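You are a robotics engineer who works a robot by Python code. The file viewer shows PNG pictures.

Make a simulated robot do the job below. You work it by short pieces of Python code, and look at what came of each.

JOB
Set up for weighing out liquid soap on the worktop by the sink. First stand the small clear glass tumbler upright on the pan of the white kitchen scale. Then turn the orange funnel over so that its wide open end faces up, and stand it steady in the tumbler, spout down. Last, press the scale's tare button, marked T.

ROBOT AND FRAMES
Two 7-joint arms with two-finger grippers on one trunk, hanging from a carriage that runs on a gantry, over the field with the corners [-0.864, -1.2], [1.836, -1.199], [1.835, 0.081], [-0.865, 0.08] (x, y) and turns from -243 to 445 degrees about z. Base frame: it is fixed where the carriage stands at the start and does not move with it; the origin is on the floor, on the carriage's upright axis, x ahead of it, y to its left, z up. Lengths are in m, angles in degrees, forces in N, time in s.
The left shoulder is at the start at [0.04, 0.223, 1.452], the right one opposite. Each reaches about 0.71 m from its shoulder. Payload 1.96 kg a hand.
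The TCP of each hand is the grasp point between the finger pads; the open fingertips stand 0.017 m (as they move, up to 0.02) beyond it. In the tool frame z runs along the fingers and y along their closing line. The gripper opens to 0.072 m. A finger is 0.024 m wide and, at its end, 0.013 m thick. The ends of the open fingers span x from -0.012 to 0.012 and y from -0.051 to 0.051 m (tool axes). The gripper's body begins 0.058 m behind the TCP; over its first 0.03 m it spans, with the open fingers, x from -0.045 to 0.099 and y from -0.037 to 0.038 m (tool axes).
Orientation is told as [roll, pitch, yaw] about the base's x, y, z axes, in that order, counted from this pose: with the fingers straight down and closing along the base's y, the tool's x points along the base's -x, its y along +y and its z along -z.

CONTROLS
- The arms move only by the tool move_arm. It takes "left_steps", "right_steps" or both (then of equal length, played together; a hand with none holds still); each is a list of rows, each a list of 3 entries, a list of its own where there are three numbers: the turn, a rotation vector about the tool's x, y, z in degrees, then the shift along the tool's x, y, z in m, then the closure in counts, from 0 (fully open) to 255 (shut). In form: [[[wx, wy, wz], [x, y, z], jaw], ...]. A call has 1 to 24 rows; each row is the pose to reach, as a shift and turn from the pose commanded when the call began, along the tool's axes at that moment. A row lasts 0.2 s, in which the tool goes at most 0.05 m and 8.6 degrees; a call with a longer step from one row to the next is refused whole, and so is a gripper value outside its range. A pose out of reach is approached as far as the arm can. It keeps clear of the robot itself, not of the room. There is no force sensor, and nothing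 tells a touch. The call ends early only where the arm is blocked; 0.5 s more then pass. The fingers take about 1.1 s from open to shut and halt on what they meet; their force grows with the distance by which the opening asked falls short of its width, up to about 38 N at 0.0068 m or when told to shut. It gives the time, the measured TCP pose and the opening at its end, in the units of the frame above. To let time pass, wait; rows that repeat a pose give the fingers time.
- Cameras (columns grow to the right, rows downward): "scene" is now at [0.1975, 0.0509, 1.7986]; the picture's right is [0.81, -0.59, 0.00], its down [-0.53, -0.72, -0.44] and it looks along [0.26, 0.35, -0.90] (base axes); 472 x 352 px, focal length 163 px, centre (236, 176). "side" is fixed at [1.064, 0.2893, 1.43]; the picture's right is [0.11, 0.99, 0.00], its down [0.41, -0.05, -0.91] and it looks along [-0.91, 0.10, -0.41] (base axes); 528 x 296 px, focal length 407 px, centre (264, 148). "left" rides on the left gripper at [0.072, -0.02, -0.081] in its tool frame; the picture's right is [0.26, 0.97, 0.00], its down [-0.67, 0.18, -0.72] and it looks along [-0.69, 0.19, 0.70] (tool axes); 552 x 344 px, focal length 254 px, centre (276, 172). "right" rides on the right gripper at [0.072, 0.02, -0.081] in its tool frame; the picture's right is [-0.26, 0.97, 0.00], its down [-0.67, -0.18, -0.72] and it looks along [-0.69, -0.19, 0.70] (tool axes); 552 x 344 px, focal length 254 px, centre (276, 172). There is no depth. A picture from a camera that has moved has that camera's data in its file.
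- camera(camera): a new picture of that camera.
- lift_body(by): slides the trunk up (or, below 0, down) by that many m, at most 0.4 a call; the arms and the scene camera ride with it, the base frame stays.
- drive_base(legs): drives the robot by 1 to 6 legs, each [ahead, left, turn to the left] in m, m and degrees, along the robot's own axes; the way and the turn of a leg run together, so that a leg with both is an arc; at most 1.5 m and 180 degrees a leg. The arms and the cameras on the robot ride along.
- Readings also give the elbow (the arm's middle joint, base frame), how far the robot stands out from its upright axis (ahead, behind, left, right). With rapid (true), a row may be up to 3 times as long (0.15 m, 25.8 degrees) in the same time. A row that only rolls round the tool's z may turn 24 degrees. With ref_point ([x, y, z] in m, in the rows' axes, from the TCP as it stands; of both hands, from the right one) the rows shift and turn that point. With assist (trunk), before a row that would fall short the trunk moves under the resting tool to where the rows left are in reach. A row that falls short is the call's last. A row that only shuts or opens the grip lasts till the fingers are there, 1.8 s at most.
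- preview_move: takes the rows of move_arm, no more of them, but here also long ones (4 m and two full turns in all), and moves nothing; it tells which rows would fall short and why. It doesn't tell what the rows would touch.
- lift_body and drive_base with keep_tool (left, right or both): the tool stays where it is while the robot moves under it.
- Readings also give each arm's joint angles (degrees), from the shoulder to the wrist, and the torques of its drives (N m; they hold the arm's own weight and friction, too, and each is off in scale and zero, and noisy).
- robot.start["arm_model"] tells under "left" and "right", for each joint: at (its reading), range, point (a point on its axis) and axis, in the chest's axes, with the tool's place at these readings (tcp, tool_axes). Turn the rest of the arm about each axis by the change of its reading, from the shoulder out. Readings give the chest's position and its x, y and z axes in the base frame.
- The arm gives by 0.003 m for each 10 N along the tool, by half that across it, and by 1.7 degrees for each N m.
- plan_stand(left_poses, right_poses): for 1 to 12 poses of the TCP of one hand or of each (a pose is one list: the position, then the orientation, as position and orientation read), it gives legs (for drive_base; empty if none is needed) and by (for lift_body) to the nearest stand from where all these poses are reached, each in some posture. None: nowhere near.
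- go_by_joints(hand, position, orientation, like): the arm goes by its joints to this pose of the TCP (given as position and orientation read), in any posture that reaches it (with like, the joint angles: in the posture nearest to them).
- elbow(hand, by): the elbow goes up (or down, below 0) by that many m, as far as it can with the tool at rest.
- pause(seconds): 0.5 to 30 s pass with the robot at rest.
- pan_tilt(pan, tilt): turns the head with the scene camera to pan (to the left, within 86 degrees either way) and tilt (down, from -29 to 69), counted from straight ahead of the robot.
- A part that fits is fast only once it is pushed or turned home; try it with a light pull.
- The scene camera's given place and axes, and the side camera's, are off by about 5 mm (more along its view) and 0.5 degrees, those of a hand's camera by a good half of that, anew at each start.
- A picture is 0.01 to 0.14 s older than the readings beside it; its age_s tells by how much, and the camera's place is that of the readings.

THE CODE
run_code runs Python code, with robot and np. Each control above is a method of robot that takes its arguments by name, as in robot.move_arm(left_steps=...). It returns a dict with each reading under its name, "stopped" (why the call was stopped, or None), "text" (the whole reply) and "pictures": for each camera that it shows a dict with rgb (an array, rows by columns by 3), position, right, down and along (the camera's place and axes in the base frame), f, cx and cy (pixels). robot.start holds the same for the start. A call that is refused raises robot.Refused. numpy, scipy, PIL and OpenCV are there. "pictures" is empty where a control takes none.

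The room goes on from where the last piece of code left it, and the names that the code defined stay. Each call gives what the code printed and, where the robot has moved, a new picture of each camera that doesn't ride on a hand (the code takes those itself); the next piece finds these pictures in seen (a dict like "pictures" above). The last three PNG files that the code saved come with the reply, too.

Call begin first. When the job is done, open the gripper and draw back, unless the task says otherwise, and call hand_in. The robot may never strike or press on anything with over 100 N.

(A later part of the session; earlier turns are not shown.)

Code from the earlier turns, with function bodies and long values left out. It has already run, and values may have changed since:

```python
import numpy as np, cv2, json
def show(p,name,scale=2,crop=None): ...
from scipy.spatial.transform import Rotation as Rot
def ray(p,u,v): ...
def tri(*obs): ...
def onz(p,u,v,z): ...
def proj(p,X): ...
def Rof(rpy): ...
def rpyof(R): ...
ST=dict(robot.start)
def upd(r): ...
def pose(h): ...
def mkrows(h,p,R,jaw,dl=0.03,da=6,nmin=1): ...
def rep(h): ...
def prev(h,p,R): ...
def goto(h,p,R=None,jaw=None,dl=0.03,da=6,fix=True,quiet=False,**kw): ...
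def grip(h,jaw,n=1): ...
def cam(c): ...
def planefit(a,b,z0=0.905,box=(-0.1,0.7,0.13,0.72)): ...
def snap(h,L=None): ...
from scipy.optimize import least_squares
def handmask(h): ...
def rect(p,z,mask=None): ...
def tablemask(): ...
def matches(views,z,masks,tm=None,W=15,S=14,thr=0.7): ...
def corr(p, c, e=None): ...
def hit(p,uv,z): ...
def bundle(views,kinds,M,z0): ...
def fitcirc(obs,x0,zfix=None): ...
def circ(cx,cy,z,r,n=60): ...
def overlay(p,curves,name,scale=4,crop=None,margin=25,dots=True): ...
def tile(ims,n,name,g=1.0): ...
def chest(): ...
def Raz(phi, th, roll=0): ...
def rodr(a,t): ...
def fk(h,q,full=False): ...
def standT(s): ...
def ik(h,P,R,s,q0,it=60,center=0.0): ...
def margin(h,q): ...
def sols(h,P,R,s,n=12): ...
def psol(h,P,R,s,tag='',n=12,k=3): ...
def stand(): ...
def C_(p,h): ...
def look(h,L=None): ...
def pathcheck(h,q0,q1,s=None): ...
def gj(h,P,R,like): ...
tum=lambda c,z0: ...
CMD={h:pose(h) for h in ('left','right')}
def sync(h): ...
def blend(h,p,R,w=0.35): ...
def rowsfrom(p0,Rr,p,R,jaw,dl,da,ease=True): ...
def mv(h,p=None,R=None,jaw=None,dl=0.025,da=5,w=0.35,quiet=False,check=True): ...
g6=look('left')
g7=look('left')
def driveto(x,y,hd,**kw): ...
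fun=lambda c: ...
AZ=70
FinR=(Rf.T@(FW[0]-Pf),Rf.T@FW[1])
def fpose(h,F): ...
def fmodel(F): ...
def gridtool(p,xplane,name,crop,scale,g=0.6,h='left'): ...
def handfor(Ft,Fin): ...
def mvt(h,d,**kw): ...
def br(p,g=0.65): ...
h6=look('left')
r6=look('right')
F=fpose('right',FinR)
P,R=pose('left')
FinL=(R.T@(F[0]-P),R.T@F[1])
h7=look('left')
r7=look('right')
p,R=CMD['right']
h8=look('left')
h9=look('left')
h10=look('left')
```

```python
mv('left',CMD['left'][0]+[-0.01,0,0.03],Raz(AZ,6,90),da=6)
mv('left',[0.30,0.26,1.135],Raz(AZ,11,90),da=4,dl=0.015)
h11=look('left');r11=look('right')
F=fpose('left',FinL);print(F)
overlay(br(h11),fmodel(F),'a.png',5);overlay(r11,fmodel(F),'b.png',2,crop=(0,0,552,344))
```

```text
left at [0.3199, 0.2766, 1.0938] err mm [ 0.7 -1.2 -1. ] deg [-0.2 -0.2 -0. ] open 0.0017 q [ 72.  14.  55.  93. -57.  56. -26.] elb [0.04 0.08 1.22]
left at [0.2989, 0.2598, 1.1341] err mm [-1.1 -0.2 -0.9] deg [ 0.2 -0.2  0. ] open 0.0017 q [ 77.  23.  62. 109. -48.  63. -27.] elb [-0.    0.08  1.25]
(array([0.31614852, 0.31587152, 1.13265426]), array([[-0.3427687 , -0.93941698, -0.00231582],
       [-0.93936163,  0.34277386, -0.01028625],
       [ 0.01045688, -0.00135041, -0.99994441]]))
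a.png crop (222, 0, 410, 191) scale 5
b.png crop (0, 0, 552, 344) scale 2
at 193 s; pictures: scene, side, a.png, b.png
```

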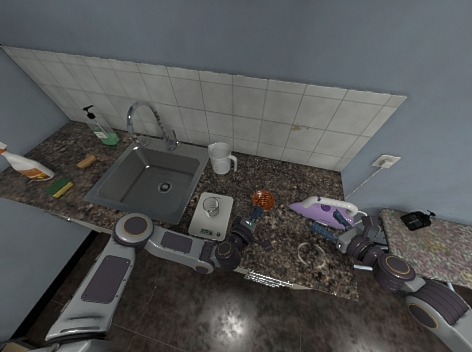

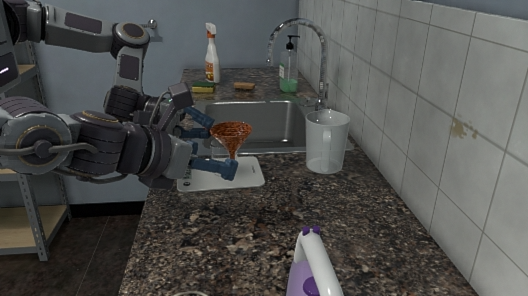

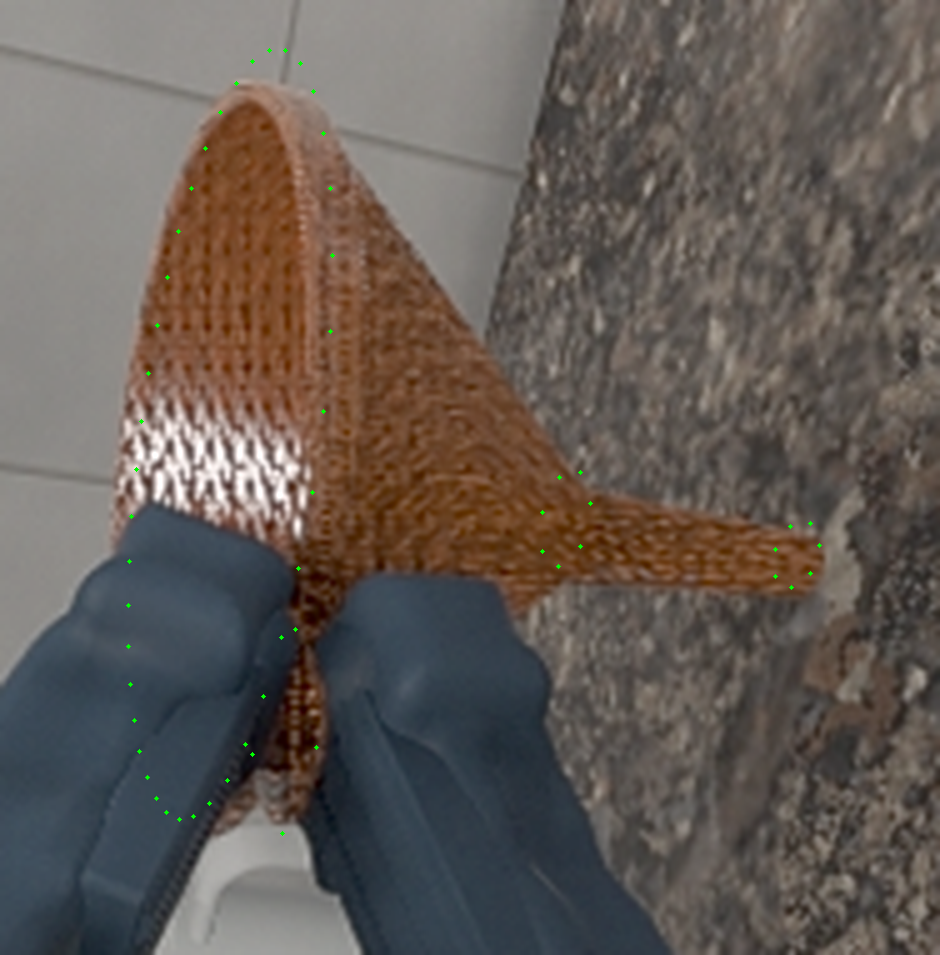

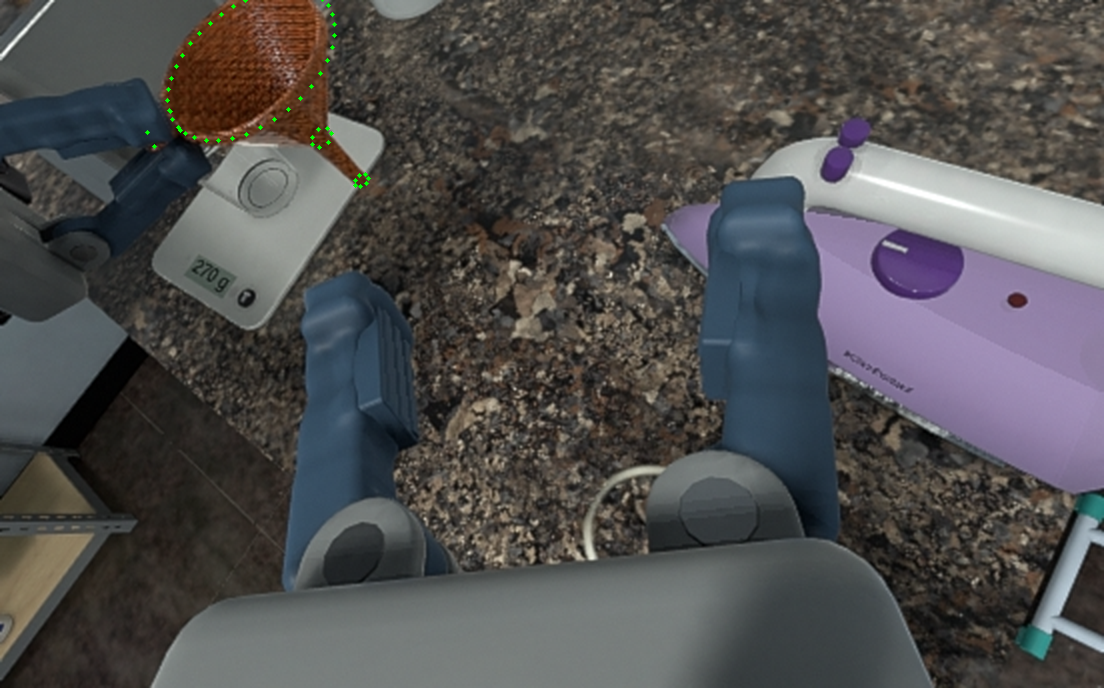

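```python
def d2curve(pts,cur):
    a=cur[:-1][None];b=cur[1:][None];p=pts[:,None];t=np.clip(((p-a)*(b-a)).sum(-1)/((b-a)**2).sum(-1),0,1)
    q=a+t[...,None]*(b-a)-p;d=np.linalg.norm(q,axis=-1);i=d.argmin(1);k=np.arange(len(pts))
    e=(b-a)[0][i];return d[k,i]*np.sign(e[:,0]*q[k,i,1]-e[:,1]*q[k,i,0])
def fitF(F0,rims,tips):
    def mk(x): return F0[0]+x[:3],Rot.from_rotvec([x[3],x[4],0],degrees=True).as_matrix()@F0[1]
    def f(x):
        F=mk(x);r=[]
        for p,uv in rims: r+=list(d2curve(np.array(uv,float),proj(p,F[0]+circ(0,0,0,x[5],120)@F[1].T)))
        for p,uv in tips: r+=list(proj(p,F[0]+F[1][:,2]*x[6])-uv)
        return np.r_[r,(x[5]-0.0417)/0.0005,(x[6]-0.087)/0.001]
    s=least_squares(f,[0,0,0,0,0,.0417,.087],x_scale=[.001]*3+[1,1,.001,.001]);print(s.x.round(4),s.fun.round(1));return mk(s.x)
a=np.array([(112,530),(125,400),(150,270),(185,160),(225,95),(245,82),(300,150),(315,260),(320,400),(312,520)])/5+[222,0]
b=np.array([(163,100),(185,45),(228,3),(200,141),(260,122),(305,80),(327,30)])/2
F2=fitF(F,[(h11,a),(r11,b)],[(h11,np.array([808,566])/5+[222,0]),(r11,np.array([360,181])/2)])
print(F2)
P,R=pose('left');FinL=(R.T@(F2[0]-P),R.T@F2[1]);print(FinL)
a=np.array([(470,20),(490,68),(540,98),(600,114),(655,104),(667,75),(645,30)])/2
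b=np.array([(540,5),(600,32),(680,47),(740,35),(757,8)])/2
c=np.array([(0,305),(25,352),(75,335),(110,290),(115,245),(80,224),(35,245)])/2
print(fitcirc([(g7,a),(g6,b)],[.099,.3,1.012,.035],1.012))
```

```text
[-0.0025 -0.002   0.0005  1.4341 -0.8791  0.0421  0.0887] [ 1.2  1.   0.8  0.6 -0.1 -0.7 -1.  -0.9  0.3  1.1 -0.3 -0.6  0.4  0.4  0.3  0.7  1.7 -1.8 -0.5  0.9 -0.1  0.8  1.7]
(array([0.31362931, 0.31388792, 1.13314395]), array([[-0.34270842, -0.9393515 ,  0.01302661],
       [-0.93926329,  0.34288067,  0.01474177],
       [-0.01831427, -0.00718329, -0.99980648]]))
(array([-0.0046598 , -0.00953669,  0.05505186]), array([[-0.00082557, -0.99998479,  0.00545403],
       [ 0.20533832,  0.00516829,  0.97867741],
       [-0.9786907 ,  0.00192788,  0.20533093]]))
(array([0.0986, 0.3005, 1.012 , 0.0352]), np.float64(0.0009))
at 193 s; pictures: none, as the robot has not moved
```

```python
TM=np.array([0.0986,0.3005])
def Fup(z,az=80,c=None):
    c=TM if c is None else c
    fx=-np.array([np.cos(np.radians(az)),np.sin(np.radians(az)),0]);fz=np.array([0,0,-1.])
    return np.r_[c,z],np.stack([fx,np.cross(fz,fx),fz],1)
Pn,Rn=handfor(Fup(1.135),FinL);print(Pn,rpyof(Rn))
mv('left',Pn,Rn,dl=0.018,da=3)
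mv('right',[0.40,0.29,1.12],Raz(150,12))
mv('right',[0.30,0.30,1.07],Raz(160,5),dl=0.018)
h12=look('left');r12=look('right');F=fpose('left',FinL)
overlay(h12,fmodel(F)+tum(TM,.927),'a.png',2,crop=(0,0,552,344));overlay(r12,fmodel(F)+tum(TM,.927),'b.png',2,crop=(0,0,552,344))
```

```text
[0.09354959 0.24469606 1.13694509] [-78.15094935  -0.31249418 170.04730219]
left at [0.0919, 0.2464, 1.1378] err mm [-1.6  1.7  0.9] deg [ 0.2 -0.2 -0.1] open 0.0017 q [ 87.  61.  46. 127. -52.  47. -28.] elb [-0.14 -0.02  1.29]
right at [0.3984, 0.2892, 1.1214] err mm [-1.6 -0.8  1.4] deg [0.2 0.1 0.3] open 0.0721 q [ 88.  47.  56.  94. -22. -14.  83.] elb [0.7  0.03 1.29]
right at [0.3014, 0.2993, 1.0715] err mm [ 1.4 -0.7  1.5] deg [0.  0.1 0.2] open 0.0721 q [ 71.  25.  63.  66. -32. -25.  85.] elb [0.61 0.06 1.22]
a.png crop (0, 0, 552, 344) scale 2
b.png crop (0, 0, 552, 344) scale 2
at 201 s; pictures: scene, side, a.png, b.png
```

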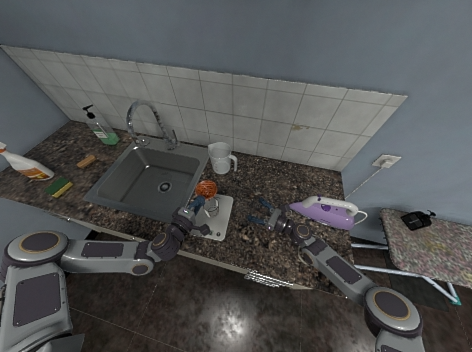

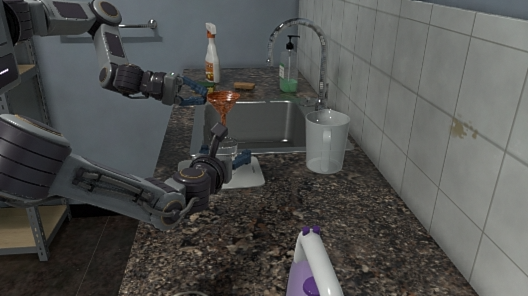

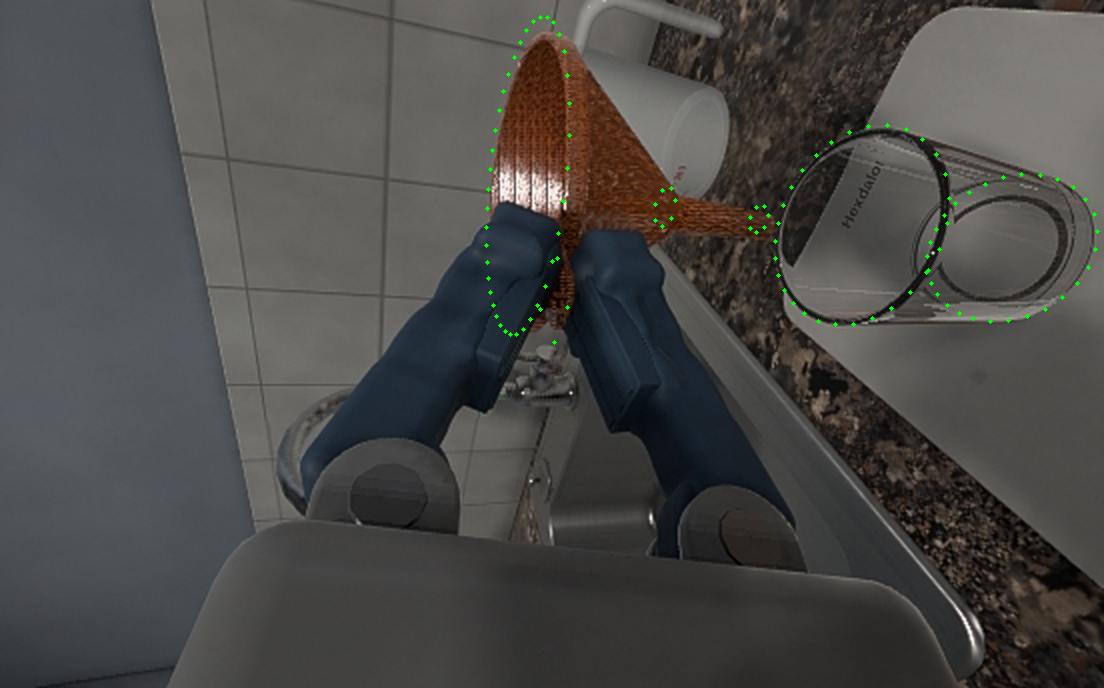

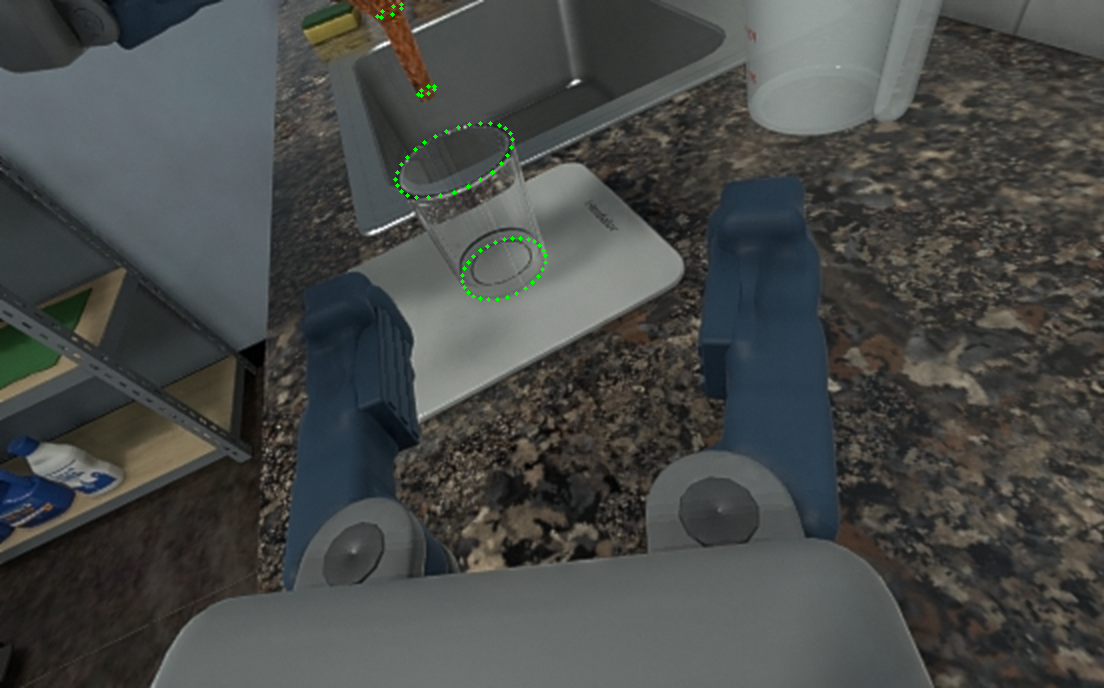

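```python
Pn,Rn=handfor(Fup(1.055),FinL)
mv('left',Pn,Rn,dl=0.01,w=0.2)
mv('right',[0.28,0.27,1.06],Raz(155,-8),dl=0.015)
h13=look('left');r13=look('right');F=fpose('left',FinL)
overlay(h13,fmodel(F)+tum(TM,.927)[:1],'a.png',5);overlay(r13,fmodel(F)+tum(TM,.927),'b.png',7)
```

```text
left at [0.0927, 0.247, 1.0579] err mm [-0.8  2.3  1. ] deg [ 0.2 -0.1 -0.1] open 0.0017 q [ 71.  51.  46. 111. -65.  40. -30.] elb [-0.12  0.    1.24]
right at [0.2818, 0.271, 1.0599] err mm [ 1.8  1.  -0.1] deg [ 0.  -0.  -0.1] open 0.0721 q [ 58.  21.  68.  64. -46. -22.  79.] elb [0.59 0.04 1.17]
a.png crop (217, 0, 405, 194) scale 5
b.png crop (161, 32, 316, 210) scale 7
at 205 s; pictures: scene, side, a.png, b.png
```

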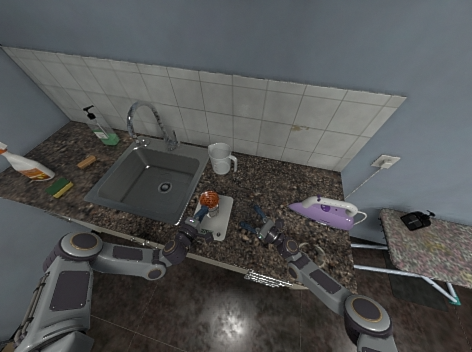

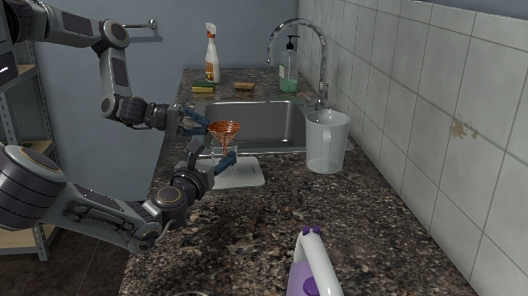

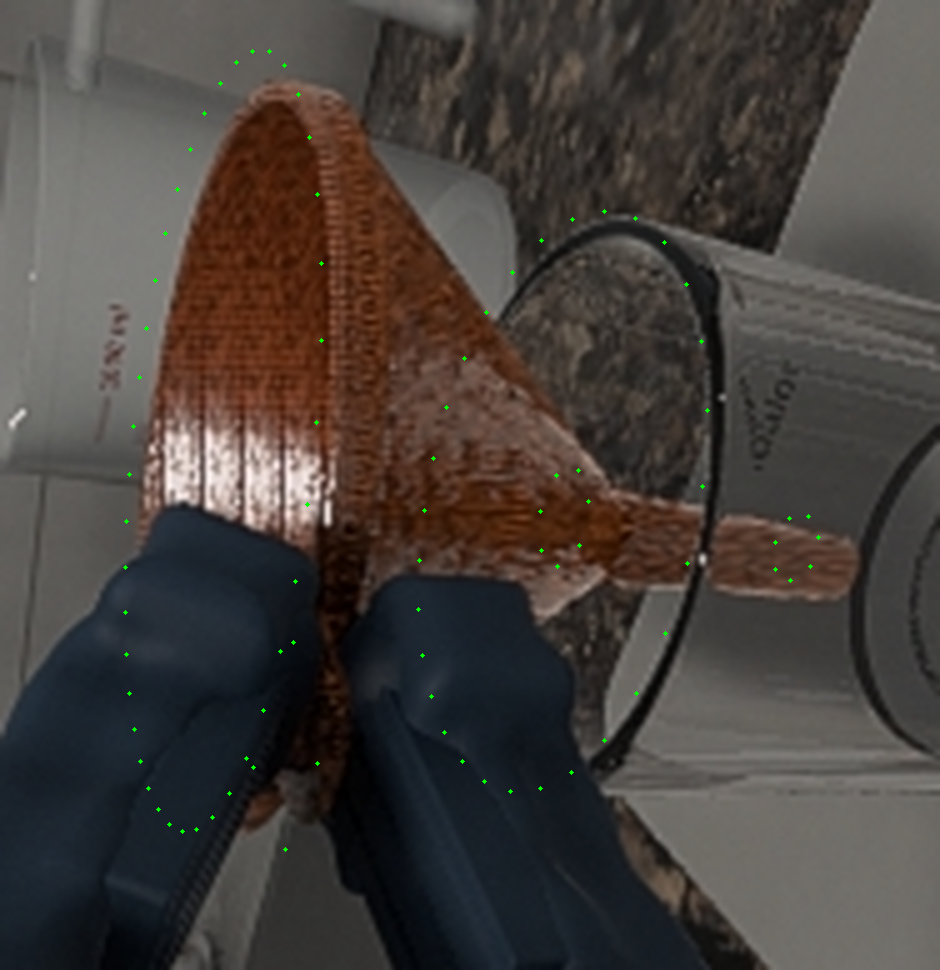

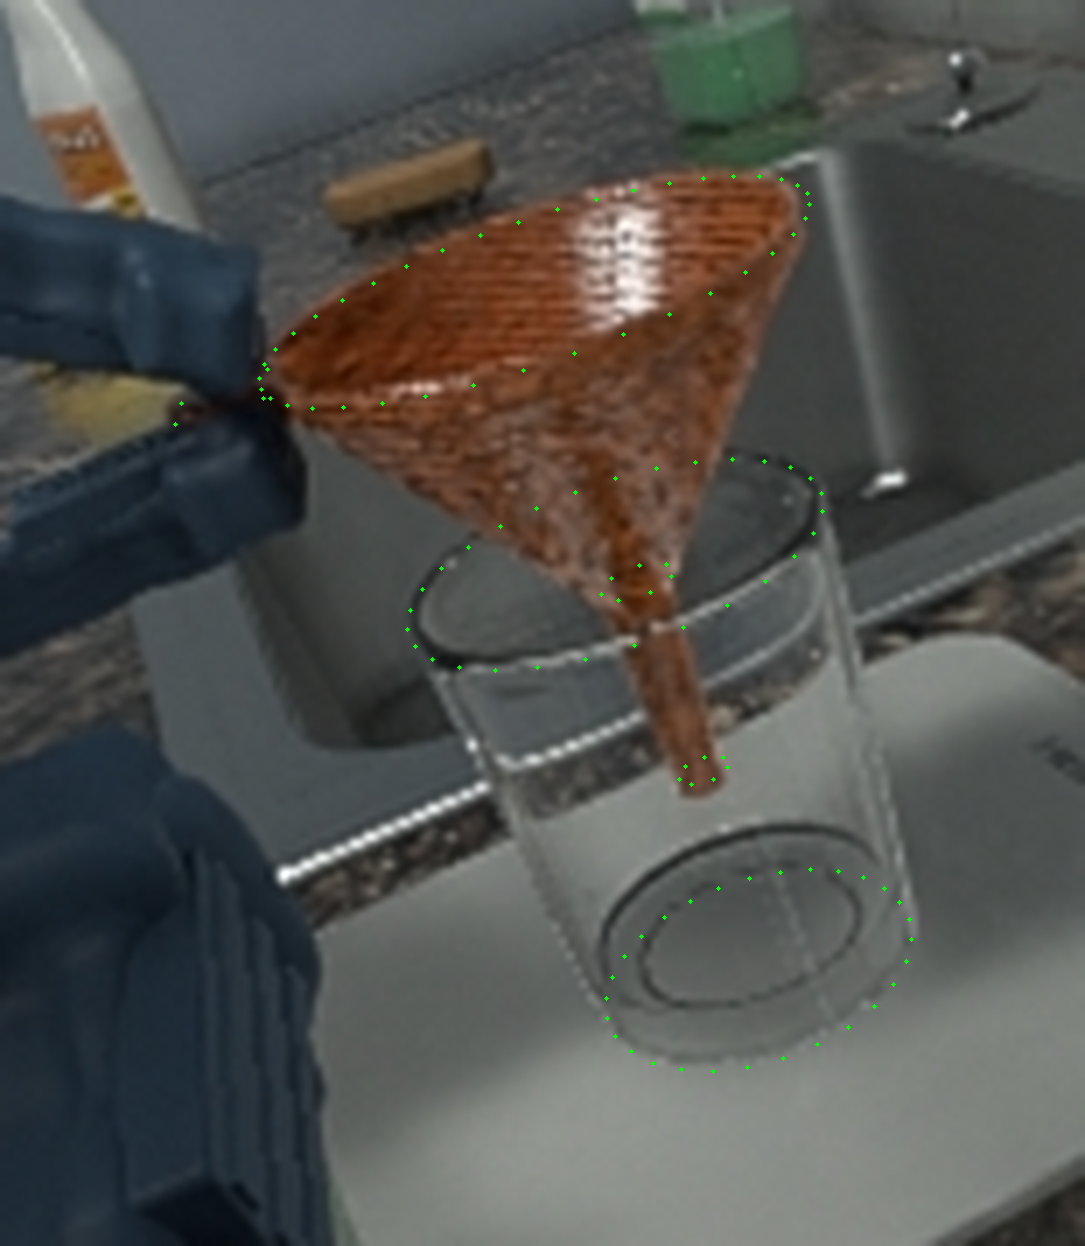

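```python
def fit2(c0,r0,obs,ext,tilt=True,tips=[]):
    def mk(x): return np.array(c0)+x[:3],Rot.from_rotvec([x[3],x[4],0],degrees=True).as_matrix()
    def f(x):
        c,R=mk(x);C=c+circ(0,0,0,x[5],180)@R.T;r=[]
        for p,uv in obs: r+=list(d2curve(np.array(uv,float),proj(p,C)))
        for p,ax,sg,val in ext: r.append(2*(sg*(sg*proj(p,C)[:,ax]).max()-val))
        for p,uv in tips: r+=list(proj(p,c-R[:,2]*x[6])-uv)
        return np.r_[r,(x[5]-r0)/0.001,x[3:5]/(5 if tilt else 0.05),(x[6]-.089)/.002]
    s=least_squares(f,[0,0,0,0,0,r0,.089],x_scale=[.001]*3+[1,1,.001,.001]);print((np.array(c0)+s.x[:3]).round(4),s.x[3:].round(4),s.fun.round(1));return mk(s.x)
L_=lambda a:np.array(a,float)/5+[217,0];R_=lambda a:np.array(a,float)/7+[161,32]
fa=fit2(F[0],.042,[(h13,L_([(138,540),(152,420),(177,270),(212,160),(250,98),(332,170),(340,280),(338,420)])),(r13,R_([(400,265),(560,205),(700,172),(340,405),(520,365),(700,295)]))],[(h13,1,-1,82/5),(r13,0,1,161+808/7),(r13,0,-1,161+262/7)],tips=[(h13,L_((838,568))),(r13,R_((702,783)))])
ta_=fit2([*TM,1.012],.035,[(h13,L_([(500,315),(550,250),(680,240),(720,320),(724,420),(705,590),(660,710),(600,778)])),(r13,R_([(430,570),(740,453),(500,672),(640,640),(770,578)]))],[(h13,1,-1,219/5),(r13,0,1,161+823/7),(r13,0,-1,161+409/7)],tilt=False)
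```

```text
[0.0957 0.3025 1.0536] [0.048  0.3074 0.0423 0.0912] [ 0.4  1.   0.4  0.4  0.6 -1.3 -0.8 -1.1 -1.5 -1.6 -2.4  1.9  2.6  2.  -0.2 -0.9 -0.3 -2.   1.1  0.7  2.1  0.3  0.   0.1  1.1]
[0.0976 0.2997 1.0103] [0.0072 0.0005 0.0357 0.089 ] [ 0.  -0.1 -1.3 -1.3  0.3 -0.5 -1.2 -0.2 -1.5 -2.1  1.5  2.   1.2 -0.4  0.1 -1.9  0.7  0.1  0.   0. ]
at 205 s; pictures: none, as the robot has not moved
```

```python
mv('left',CMD['left'][0]+[0.0015,-0.0022,-0.022],dl=0.006,w=0.0)
def camat(h,P,R):
    sg=-1 if h=='left' else 1
    return dict(position=np.array(P)+R@[.072,.02*sg,-.081],right=R@[-.26*sg,.966,0],down=R@[-.674,-.183*sg,-.715],along=R@[-.69,-.187*sg,.699],f=253.6,cx=276,cy=172)
for P,az,th in [([0.28,0.23,1.04],160,-5),([0.28,0.21,1.03],160,0),([0.27,0.23,1.05],165,0)]:
    c=camat('right',P,Raz(az,th));print(P,az,th,proj(c,[[.135,.192,.927],[.074,.213,.927],[.075,.19,.927],[.099,.3,1.03],[.099,.342,1.03]]).round(0).tolist(),prev('right',P,Raz(az,th))['text'][:60])
```

```text
left at [0.0956, 0.242, 1.0361] err mm [ 0.7 -1.   1. ] deg [ 0.3 -0.1 -0. ] open 0.0017 q [ 67.  48.  46. 107. -69.  40. -30.] elb [-0.1   0.    1.22]
[0.28, 0.23, 1.04] 160 -5 [[231.0, 183.0], [238.0, 150.0], [222.0, 157.0], [286.0, 50.0], [322.0, 36.0]] every row is in reach
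[0.28, 0.21, 1.03] 160 0 [[242.0, 157.0], [246.0, 124.0], [230.0, 131.0], [298.0, 14.0], [337.0, -2.0]] every row is in reach
[0.27, 0.23, 1.05] 165 0 [[243.0, 176.0], [251.0, 140.0], [235.0, 146.0], [304.0, 41.0], [344.0, 26.0]] every row is in reach
at 207 s; pictures: scene, side
```

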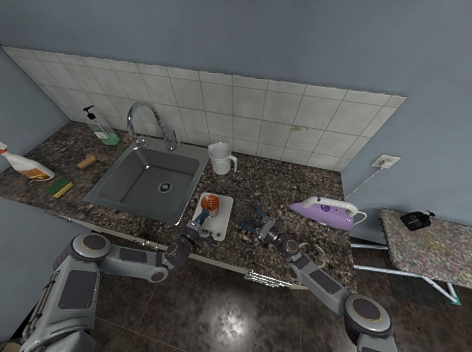

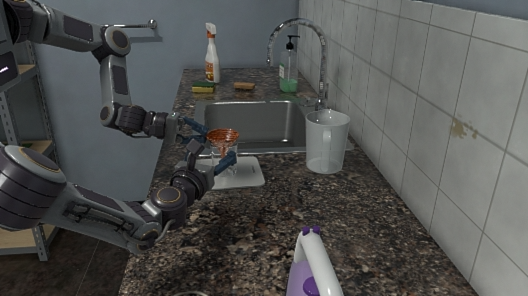

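```python
mv('right',[0.29,0.232,1.04],Raz(160,-5),dl=0.015)
h14=look('left');r14=look('right')
show(br(h14,0.8),'a.png',5,(217,0,405,194));show(r14,'b.png',6,(195,15,355,205))
```

```text
right at [0.2902, 0.2319, 1.0405] err mm [ 0.2 -0.1  0.5] deg [-0.3 -0.   0.1] open 0.0721 q [ 58.  26.  64.  72. -44. -24.  75.] elb [0.62 0.03 1.17]
at 208 s; pictures: scene, side, a.png, b.png
```

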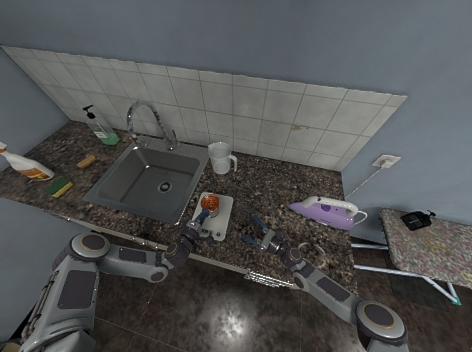

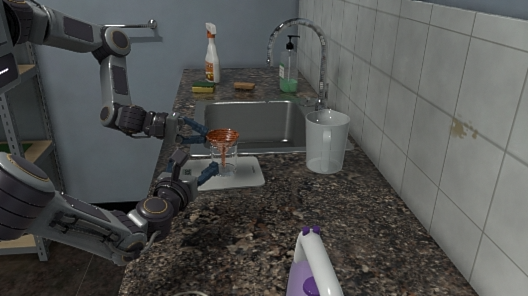

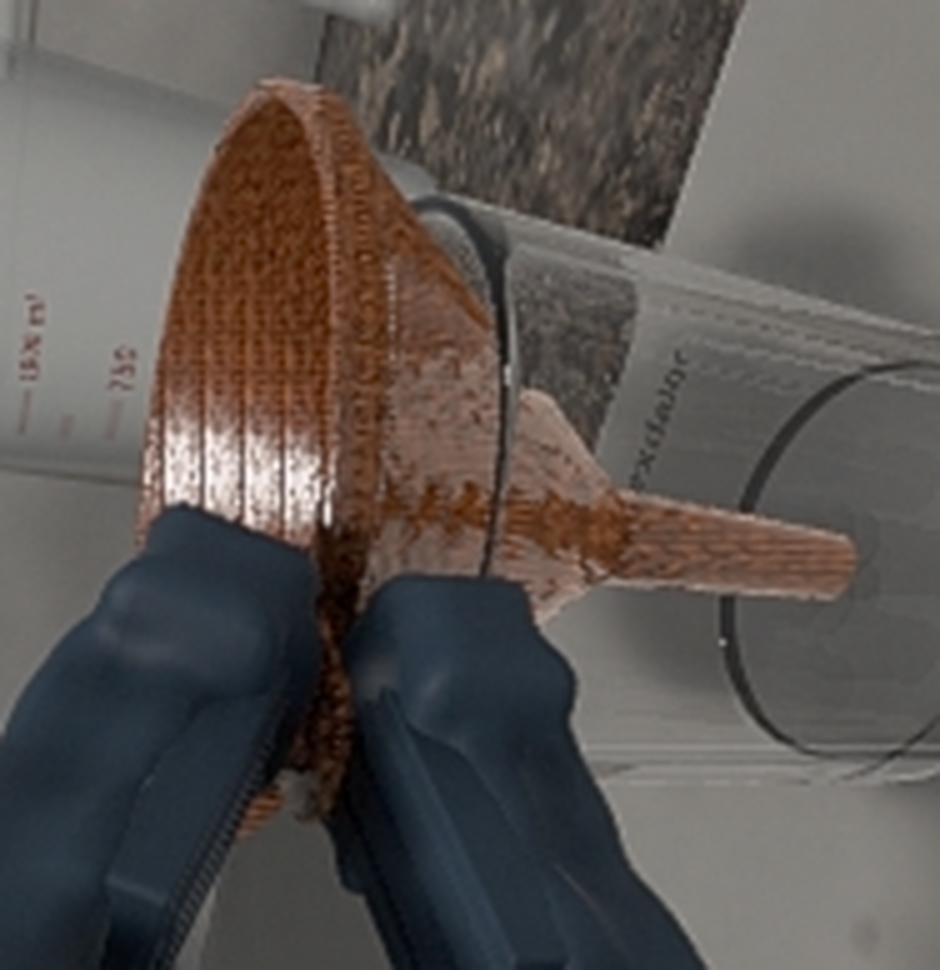

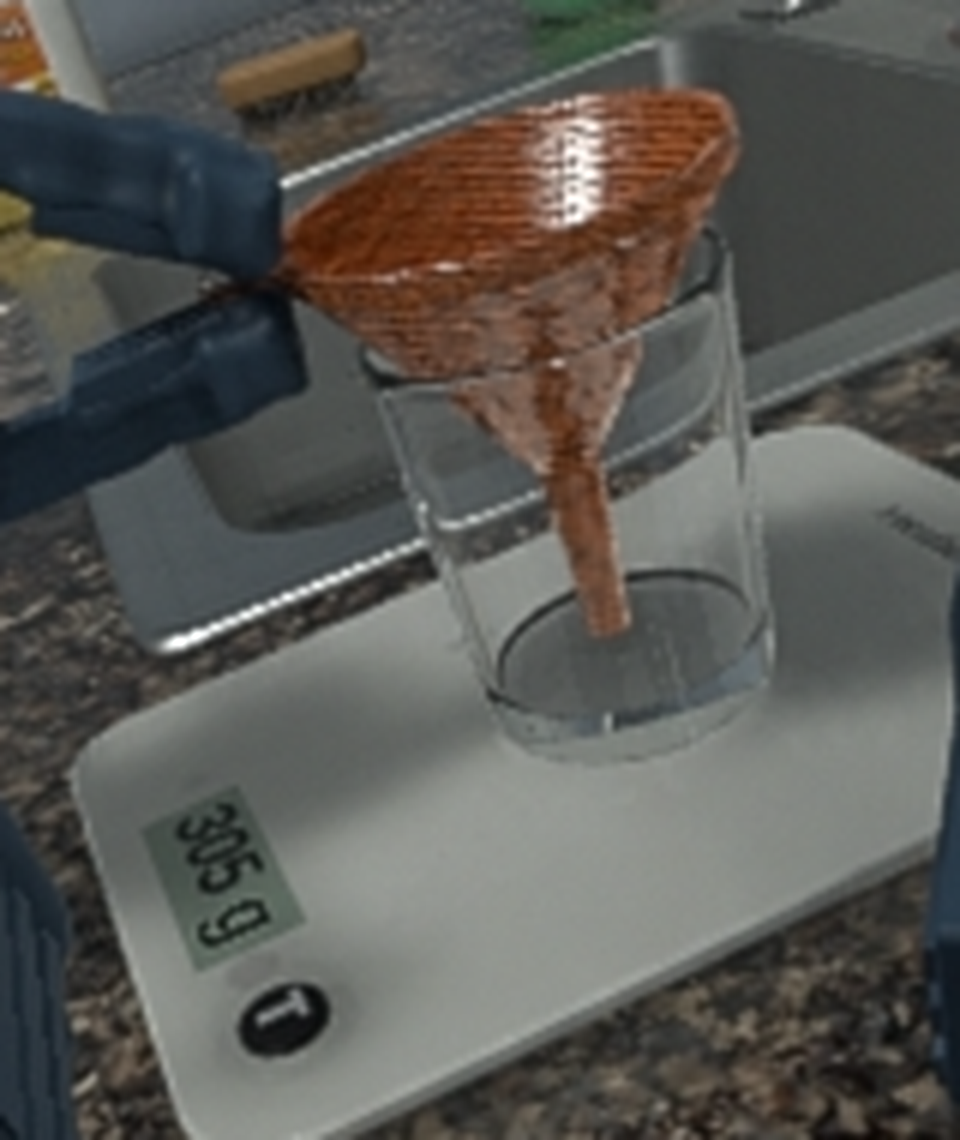

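```python
F=fpose('left',FinL)
R_=lambda a:np.array(a,float)/6+[195,15]
fa=fit2(F[0],.042,[(h14,L_([(138,540),(152,420),(177,270),(212,160),(250,95),(330,170),(340,280),(338,420)])),(r14,R_([(370,170),(500,115),(650,87),(340,283),(470,268),(640,210)]))],[(h14,1,-1,80/5),(r14,0,1,195+741/6),(r14,0,-1,195+277/6)])
ta_=fit2([*TM,1.012],.035,[(h14,L_([(470,212),(503,270),(510,380),(502,480),(490,570)])),(r14,R_([(400,385),(500,376),(620,338),(700,292)]))],[(h14,1,-1,196/5),(r14,0,1,195+728/6),(r14,0,-1,195+358/6)],tilt=False)
overlay(r14,[circ(*fa[0],.0423,30),circ(*ta_[0],.0355,30),circ(*TM,.927,.03,30)],'b.png',6)
```

```text
[0.1002 0.2982 1.0337] [-0.044   1.2769  0.0414  0.089 ] [ 0.9  1.2  0.3  0.  -0.2 -0.2 -0.4 -1.1 -0.5 -1.2 -1.4  1.3  1.3  1.   0.1  0.2 -0.5 -0.6 -0.   0.3  0. ]
[0.0999 0.2994 1.0124] [ 0.0021 -0.0004  0.0345  0.089 ] [-0.6 -1.8 -0.4  0.2 -0.4  1.1  1.7  1.7  1.3 -0.5 -0.5 -0.4 -0.5  0.  -0.   0. ]
b.png crop (215, 5, 348, 169) scale 6
at 208 s; pictures: b.png
```

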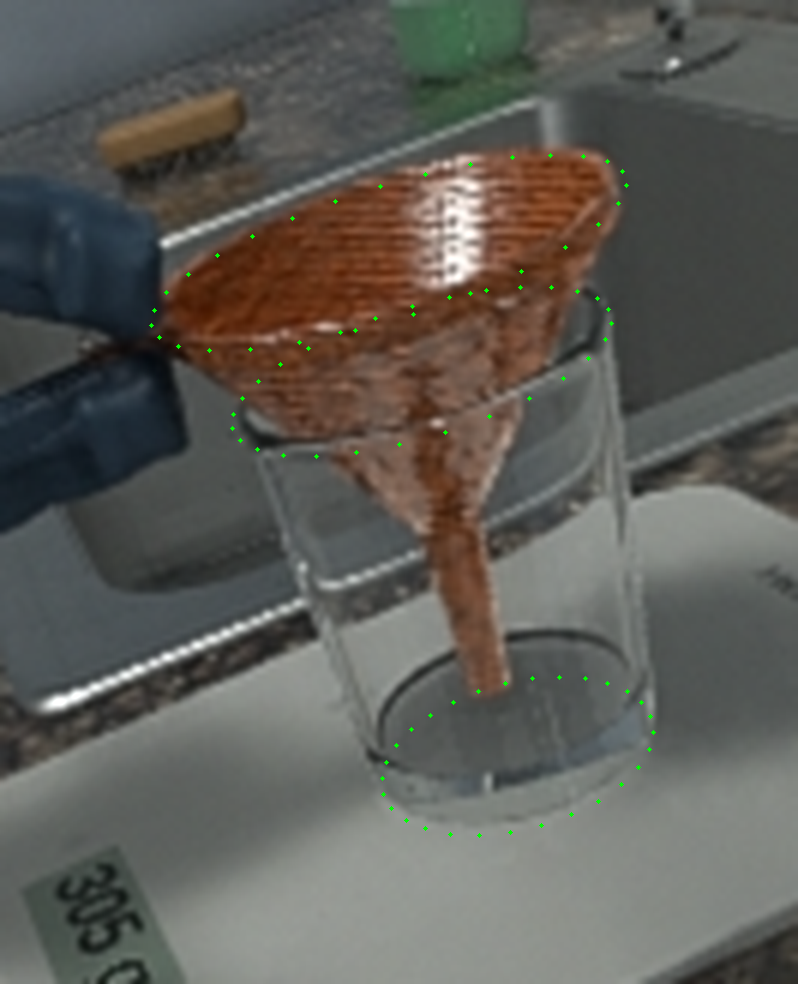

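```python
ims=[]
def peek():
    r=look('right');a=cv2.resize(r['rgb'][20:200,205:330],None,fx=4,fy=4,interpolation=cv2.INTER_LANCZOS4);ims.append(a);return r
mv('left',CMD['left'][0]+[0,0.0013,0],w=0.0);upd(robot.pause(seconds=0.6));peek()
mv('left',CMD['left'][0]+[0,0,-0.0012],w=0.0);upd(robot.pause(seconds=0.6));peek()
tile(ims,2,'b.png');h15=look('left');show(br(h15,0.8),'a.png',4,(217,0,405,194))
```

```text
left at [0.0949, 0.2426, 1.0357] err mm [ 0.  -1.7  0.6] deg [ 0.1  0.1 -0.1] open 0.0017 q [ 67.  48.  46. 107. -68.  40. -30.] elb [-0.1   0.01  1.22]
left at [0.0947, 0.2428, 1.0351] err mm [-0.2 -1.5  1.2] deg [ 0.1  0.1 -0.1] open 0.0017 q [ 67.  48.  46. 107. -68.  40. -29.] elb [-0.1   0.01  1.22]
at 210 s; pictures: scene, side, b.png, a.png
```

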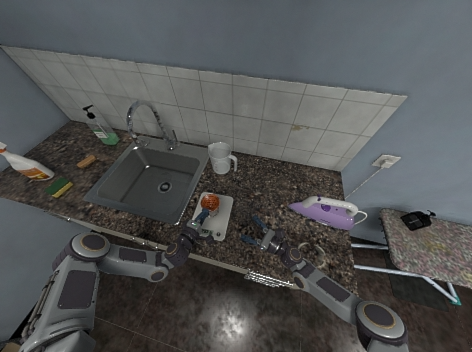

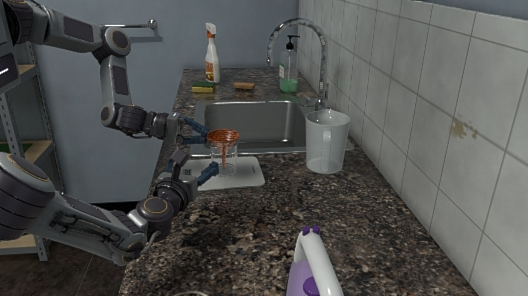

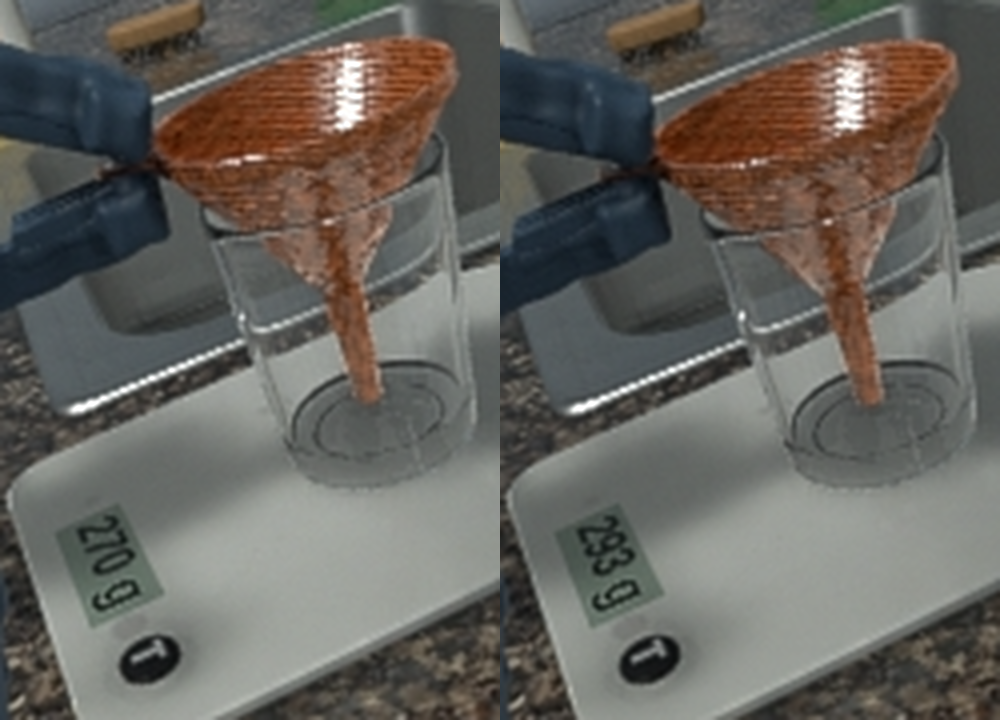

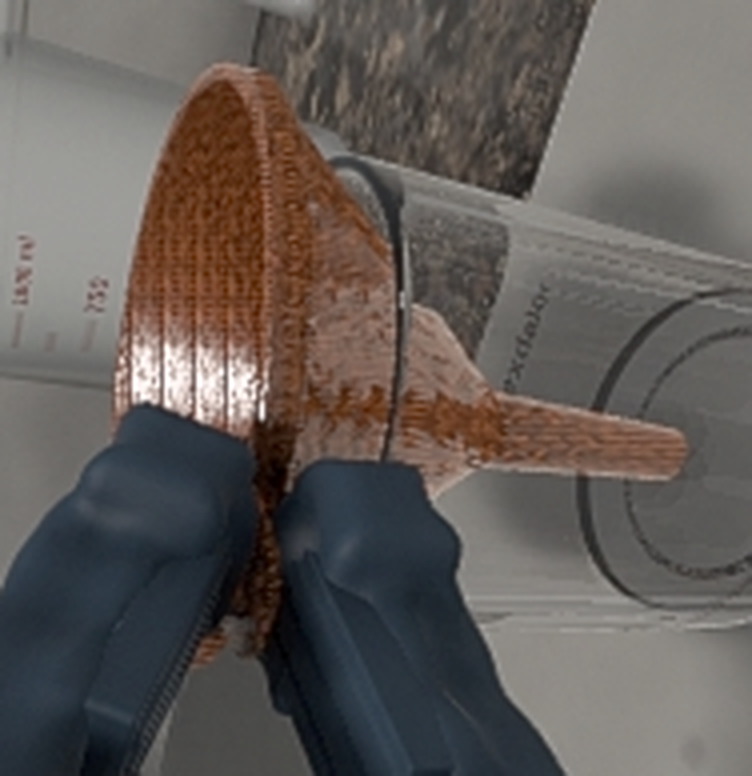

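```python
ims=[]
mv('left',CMD['left'][0]+[0,0.0012,0],w=0.0);upd(robot.pause(seconds=0.6));peek()
mv('left',CMD['left'][0]+[0,0,-0.001],w=0.0);upd(robot.pause(seconds=0.6));peek()
tile(ims,2,'b.png');h15=look('left');show(br(h15,0.8),'a.png',4,(217,0,405,194))
```

```text
left at [0.0943, 0.2449, 1.0338] err mm [-0.6 -0.6 -0.1] deg [ 0.1  0.1 -0.1] open 0.0017 q [ 67.  48.  46. 107. -68.  40. -29.] elb [-0.1   0.01  1.22]
left at [0.094, 0.2444, 1.0354] err mm [-0.9 -1.1  2.5] deg [ 0.1 -0.1 -0.1] open 0.0017 q [ 67.  48.  46. 106. -68.  40. -29.] elb [-0.1   0.01  1.22]
at 213 s; pictures: scene, side, b.png, a.png
```

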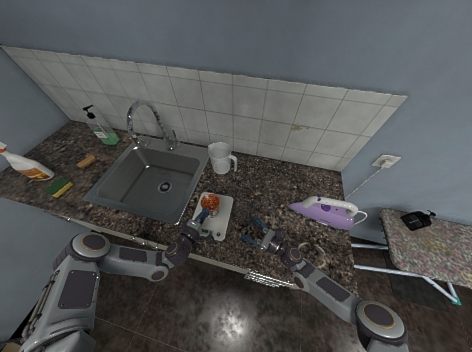

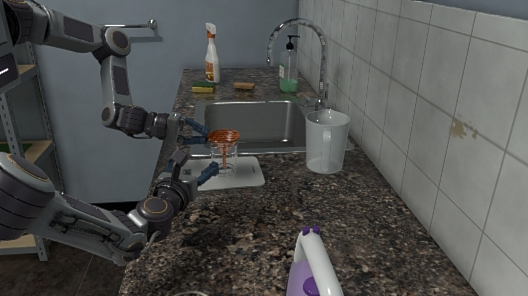

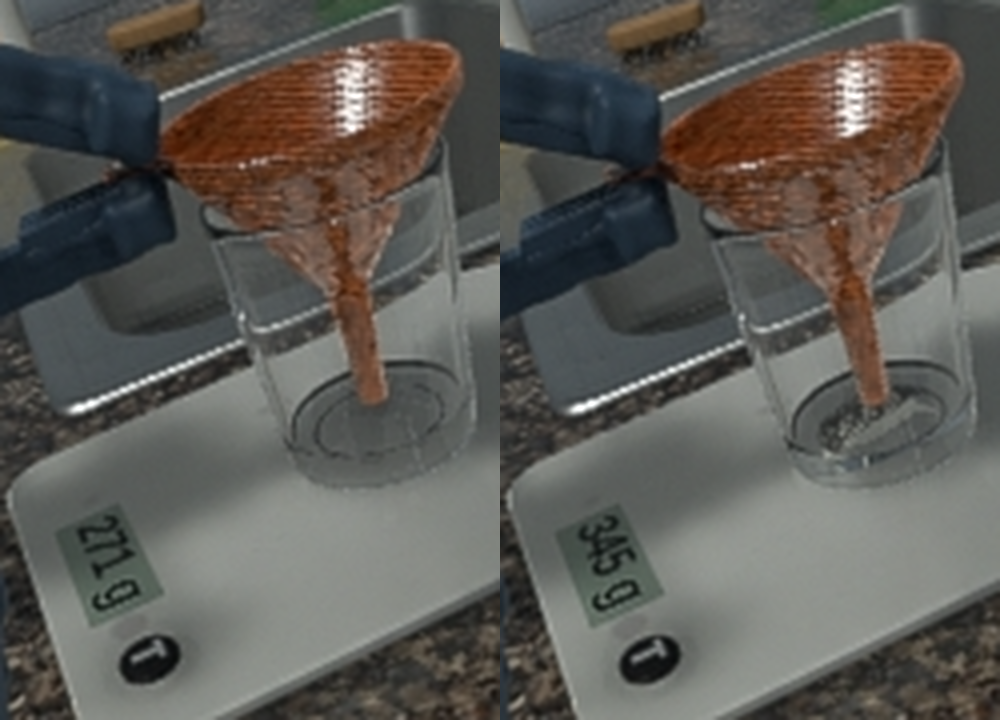

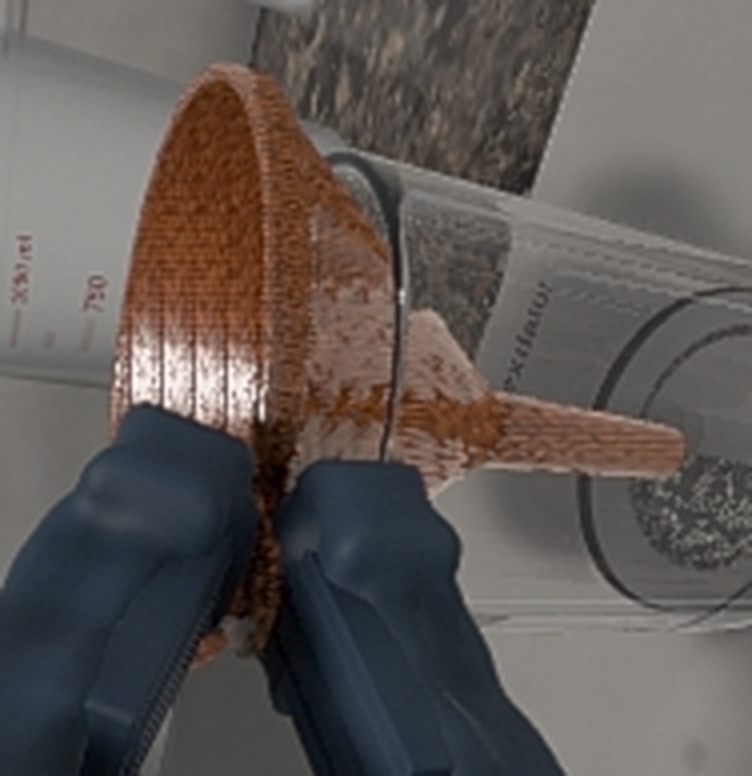

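```python
ims=[]
grip('left',212);upd(robot.pause(seconds=0.8));peek()
d80=np.array([np.cos(np.radians(80)),np.sin(np.radians(80)),0])
mv('left',CMD['left'][0]-0.022*d80+[0,0,0.002],dl=0.004,w=0.0);peek()
mv('left',CMD['left'][0]-0.04*d80+[0,0,0.01],dl=0.012);upd(robot.pause(seconds=1.0));peek()
tile(ims,3,'b.png');h16=look('left');show(br(h16,0.8),'a.png',2)
```

```text
left [0.0951, 0.2447, 1.0341] [-78.0, -0.4, 170.0] open 0.0119 q [67.6, 47.7, 45.5, 106.7, -67.1, 40.1, -28.8] elb [-0.1008, 0.004, 1.2255]
left at [0.0907, 0.2238, 1.035] err mm [-0.4  0.   0.1] deg [-0.2  0.1 -0. ] open 0.0119 q [ 66.  49.  44. 111. -73.  39. -35.] elb [-0.11 -0.    1.22]
left at [0.0845, 0.1835, 1.0472] err mm [ 0.4 -0.9  2.3] deg [-0.2  0.2 -0. ] open 0.0119 q [ 54.  57.  53. 121. -76.  32. -49.] elb [-0.13 -0.04  1.21]
at 219 s; pictures: scene, side, b.png, a.png
```

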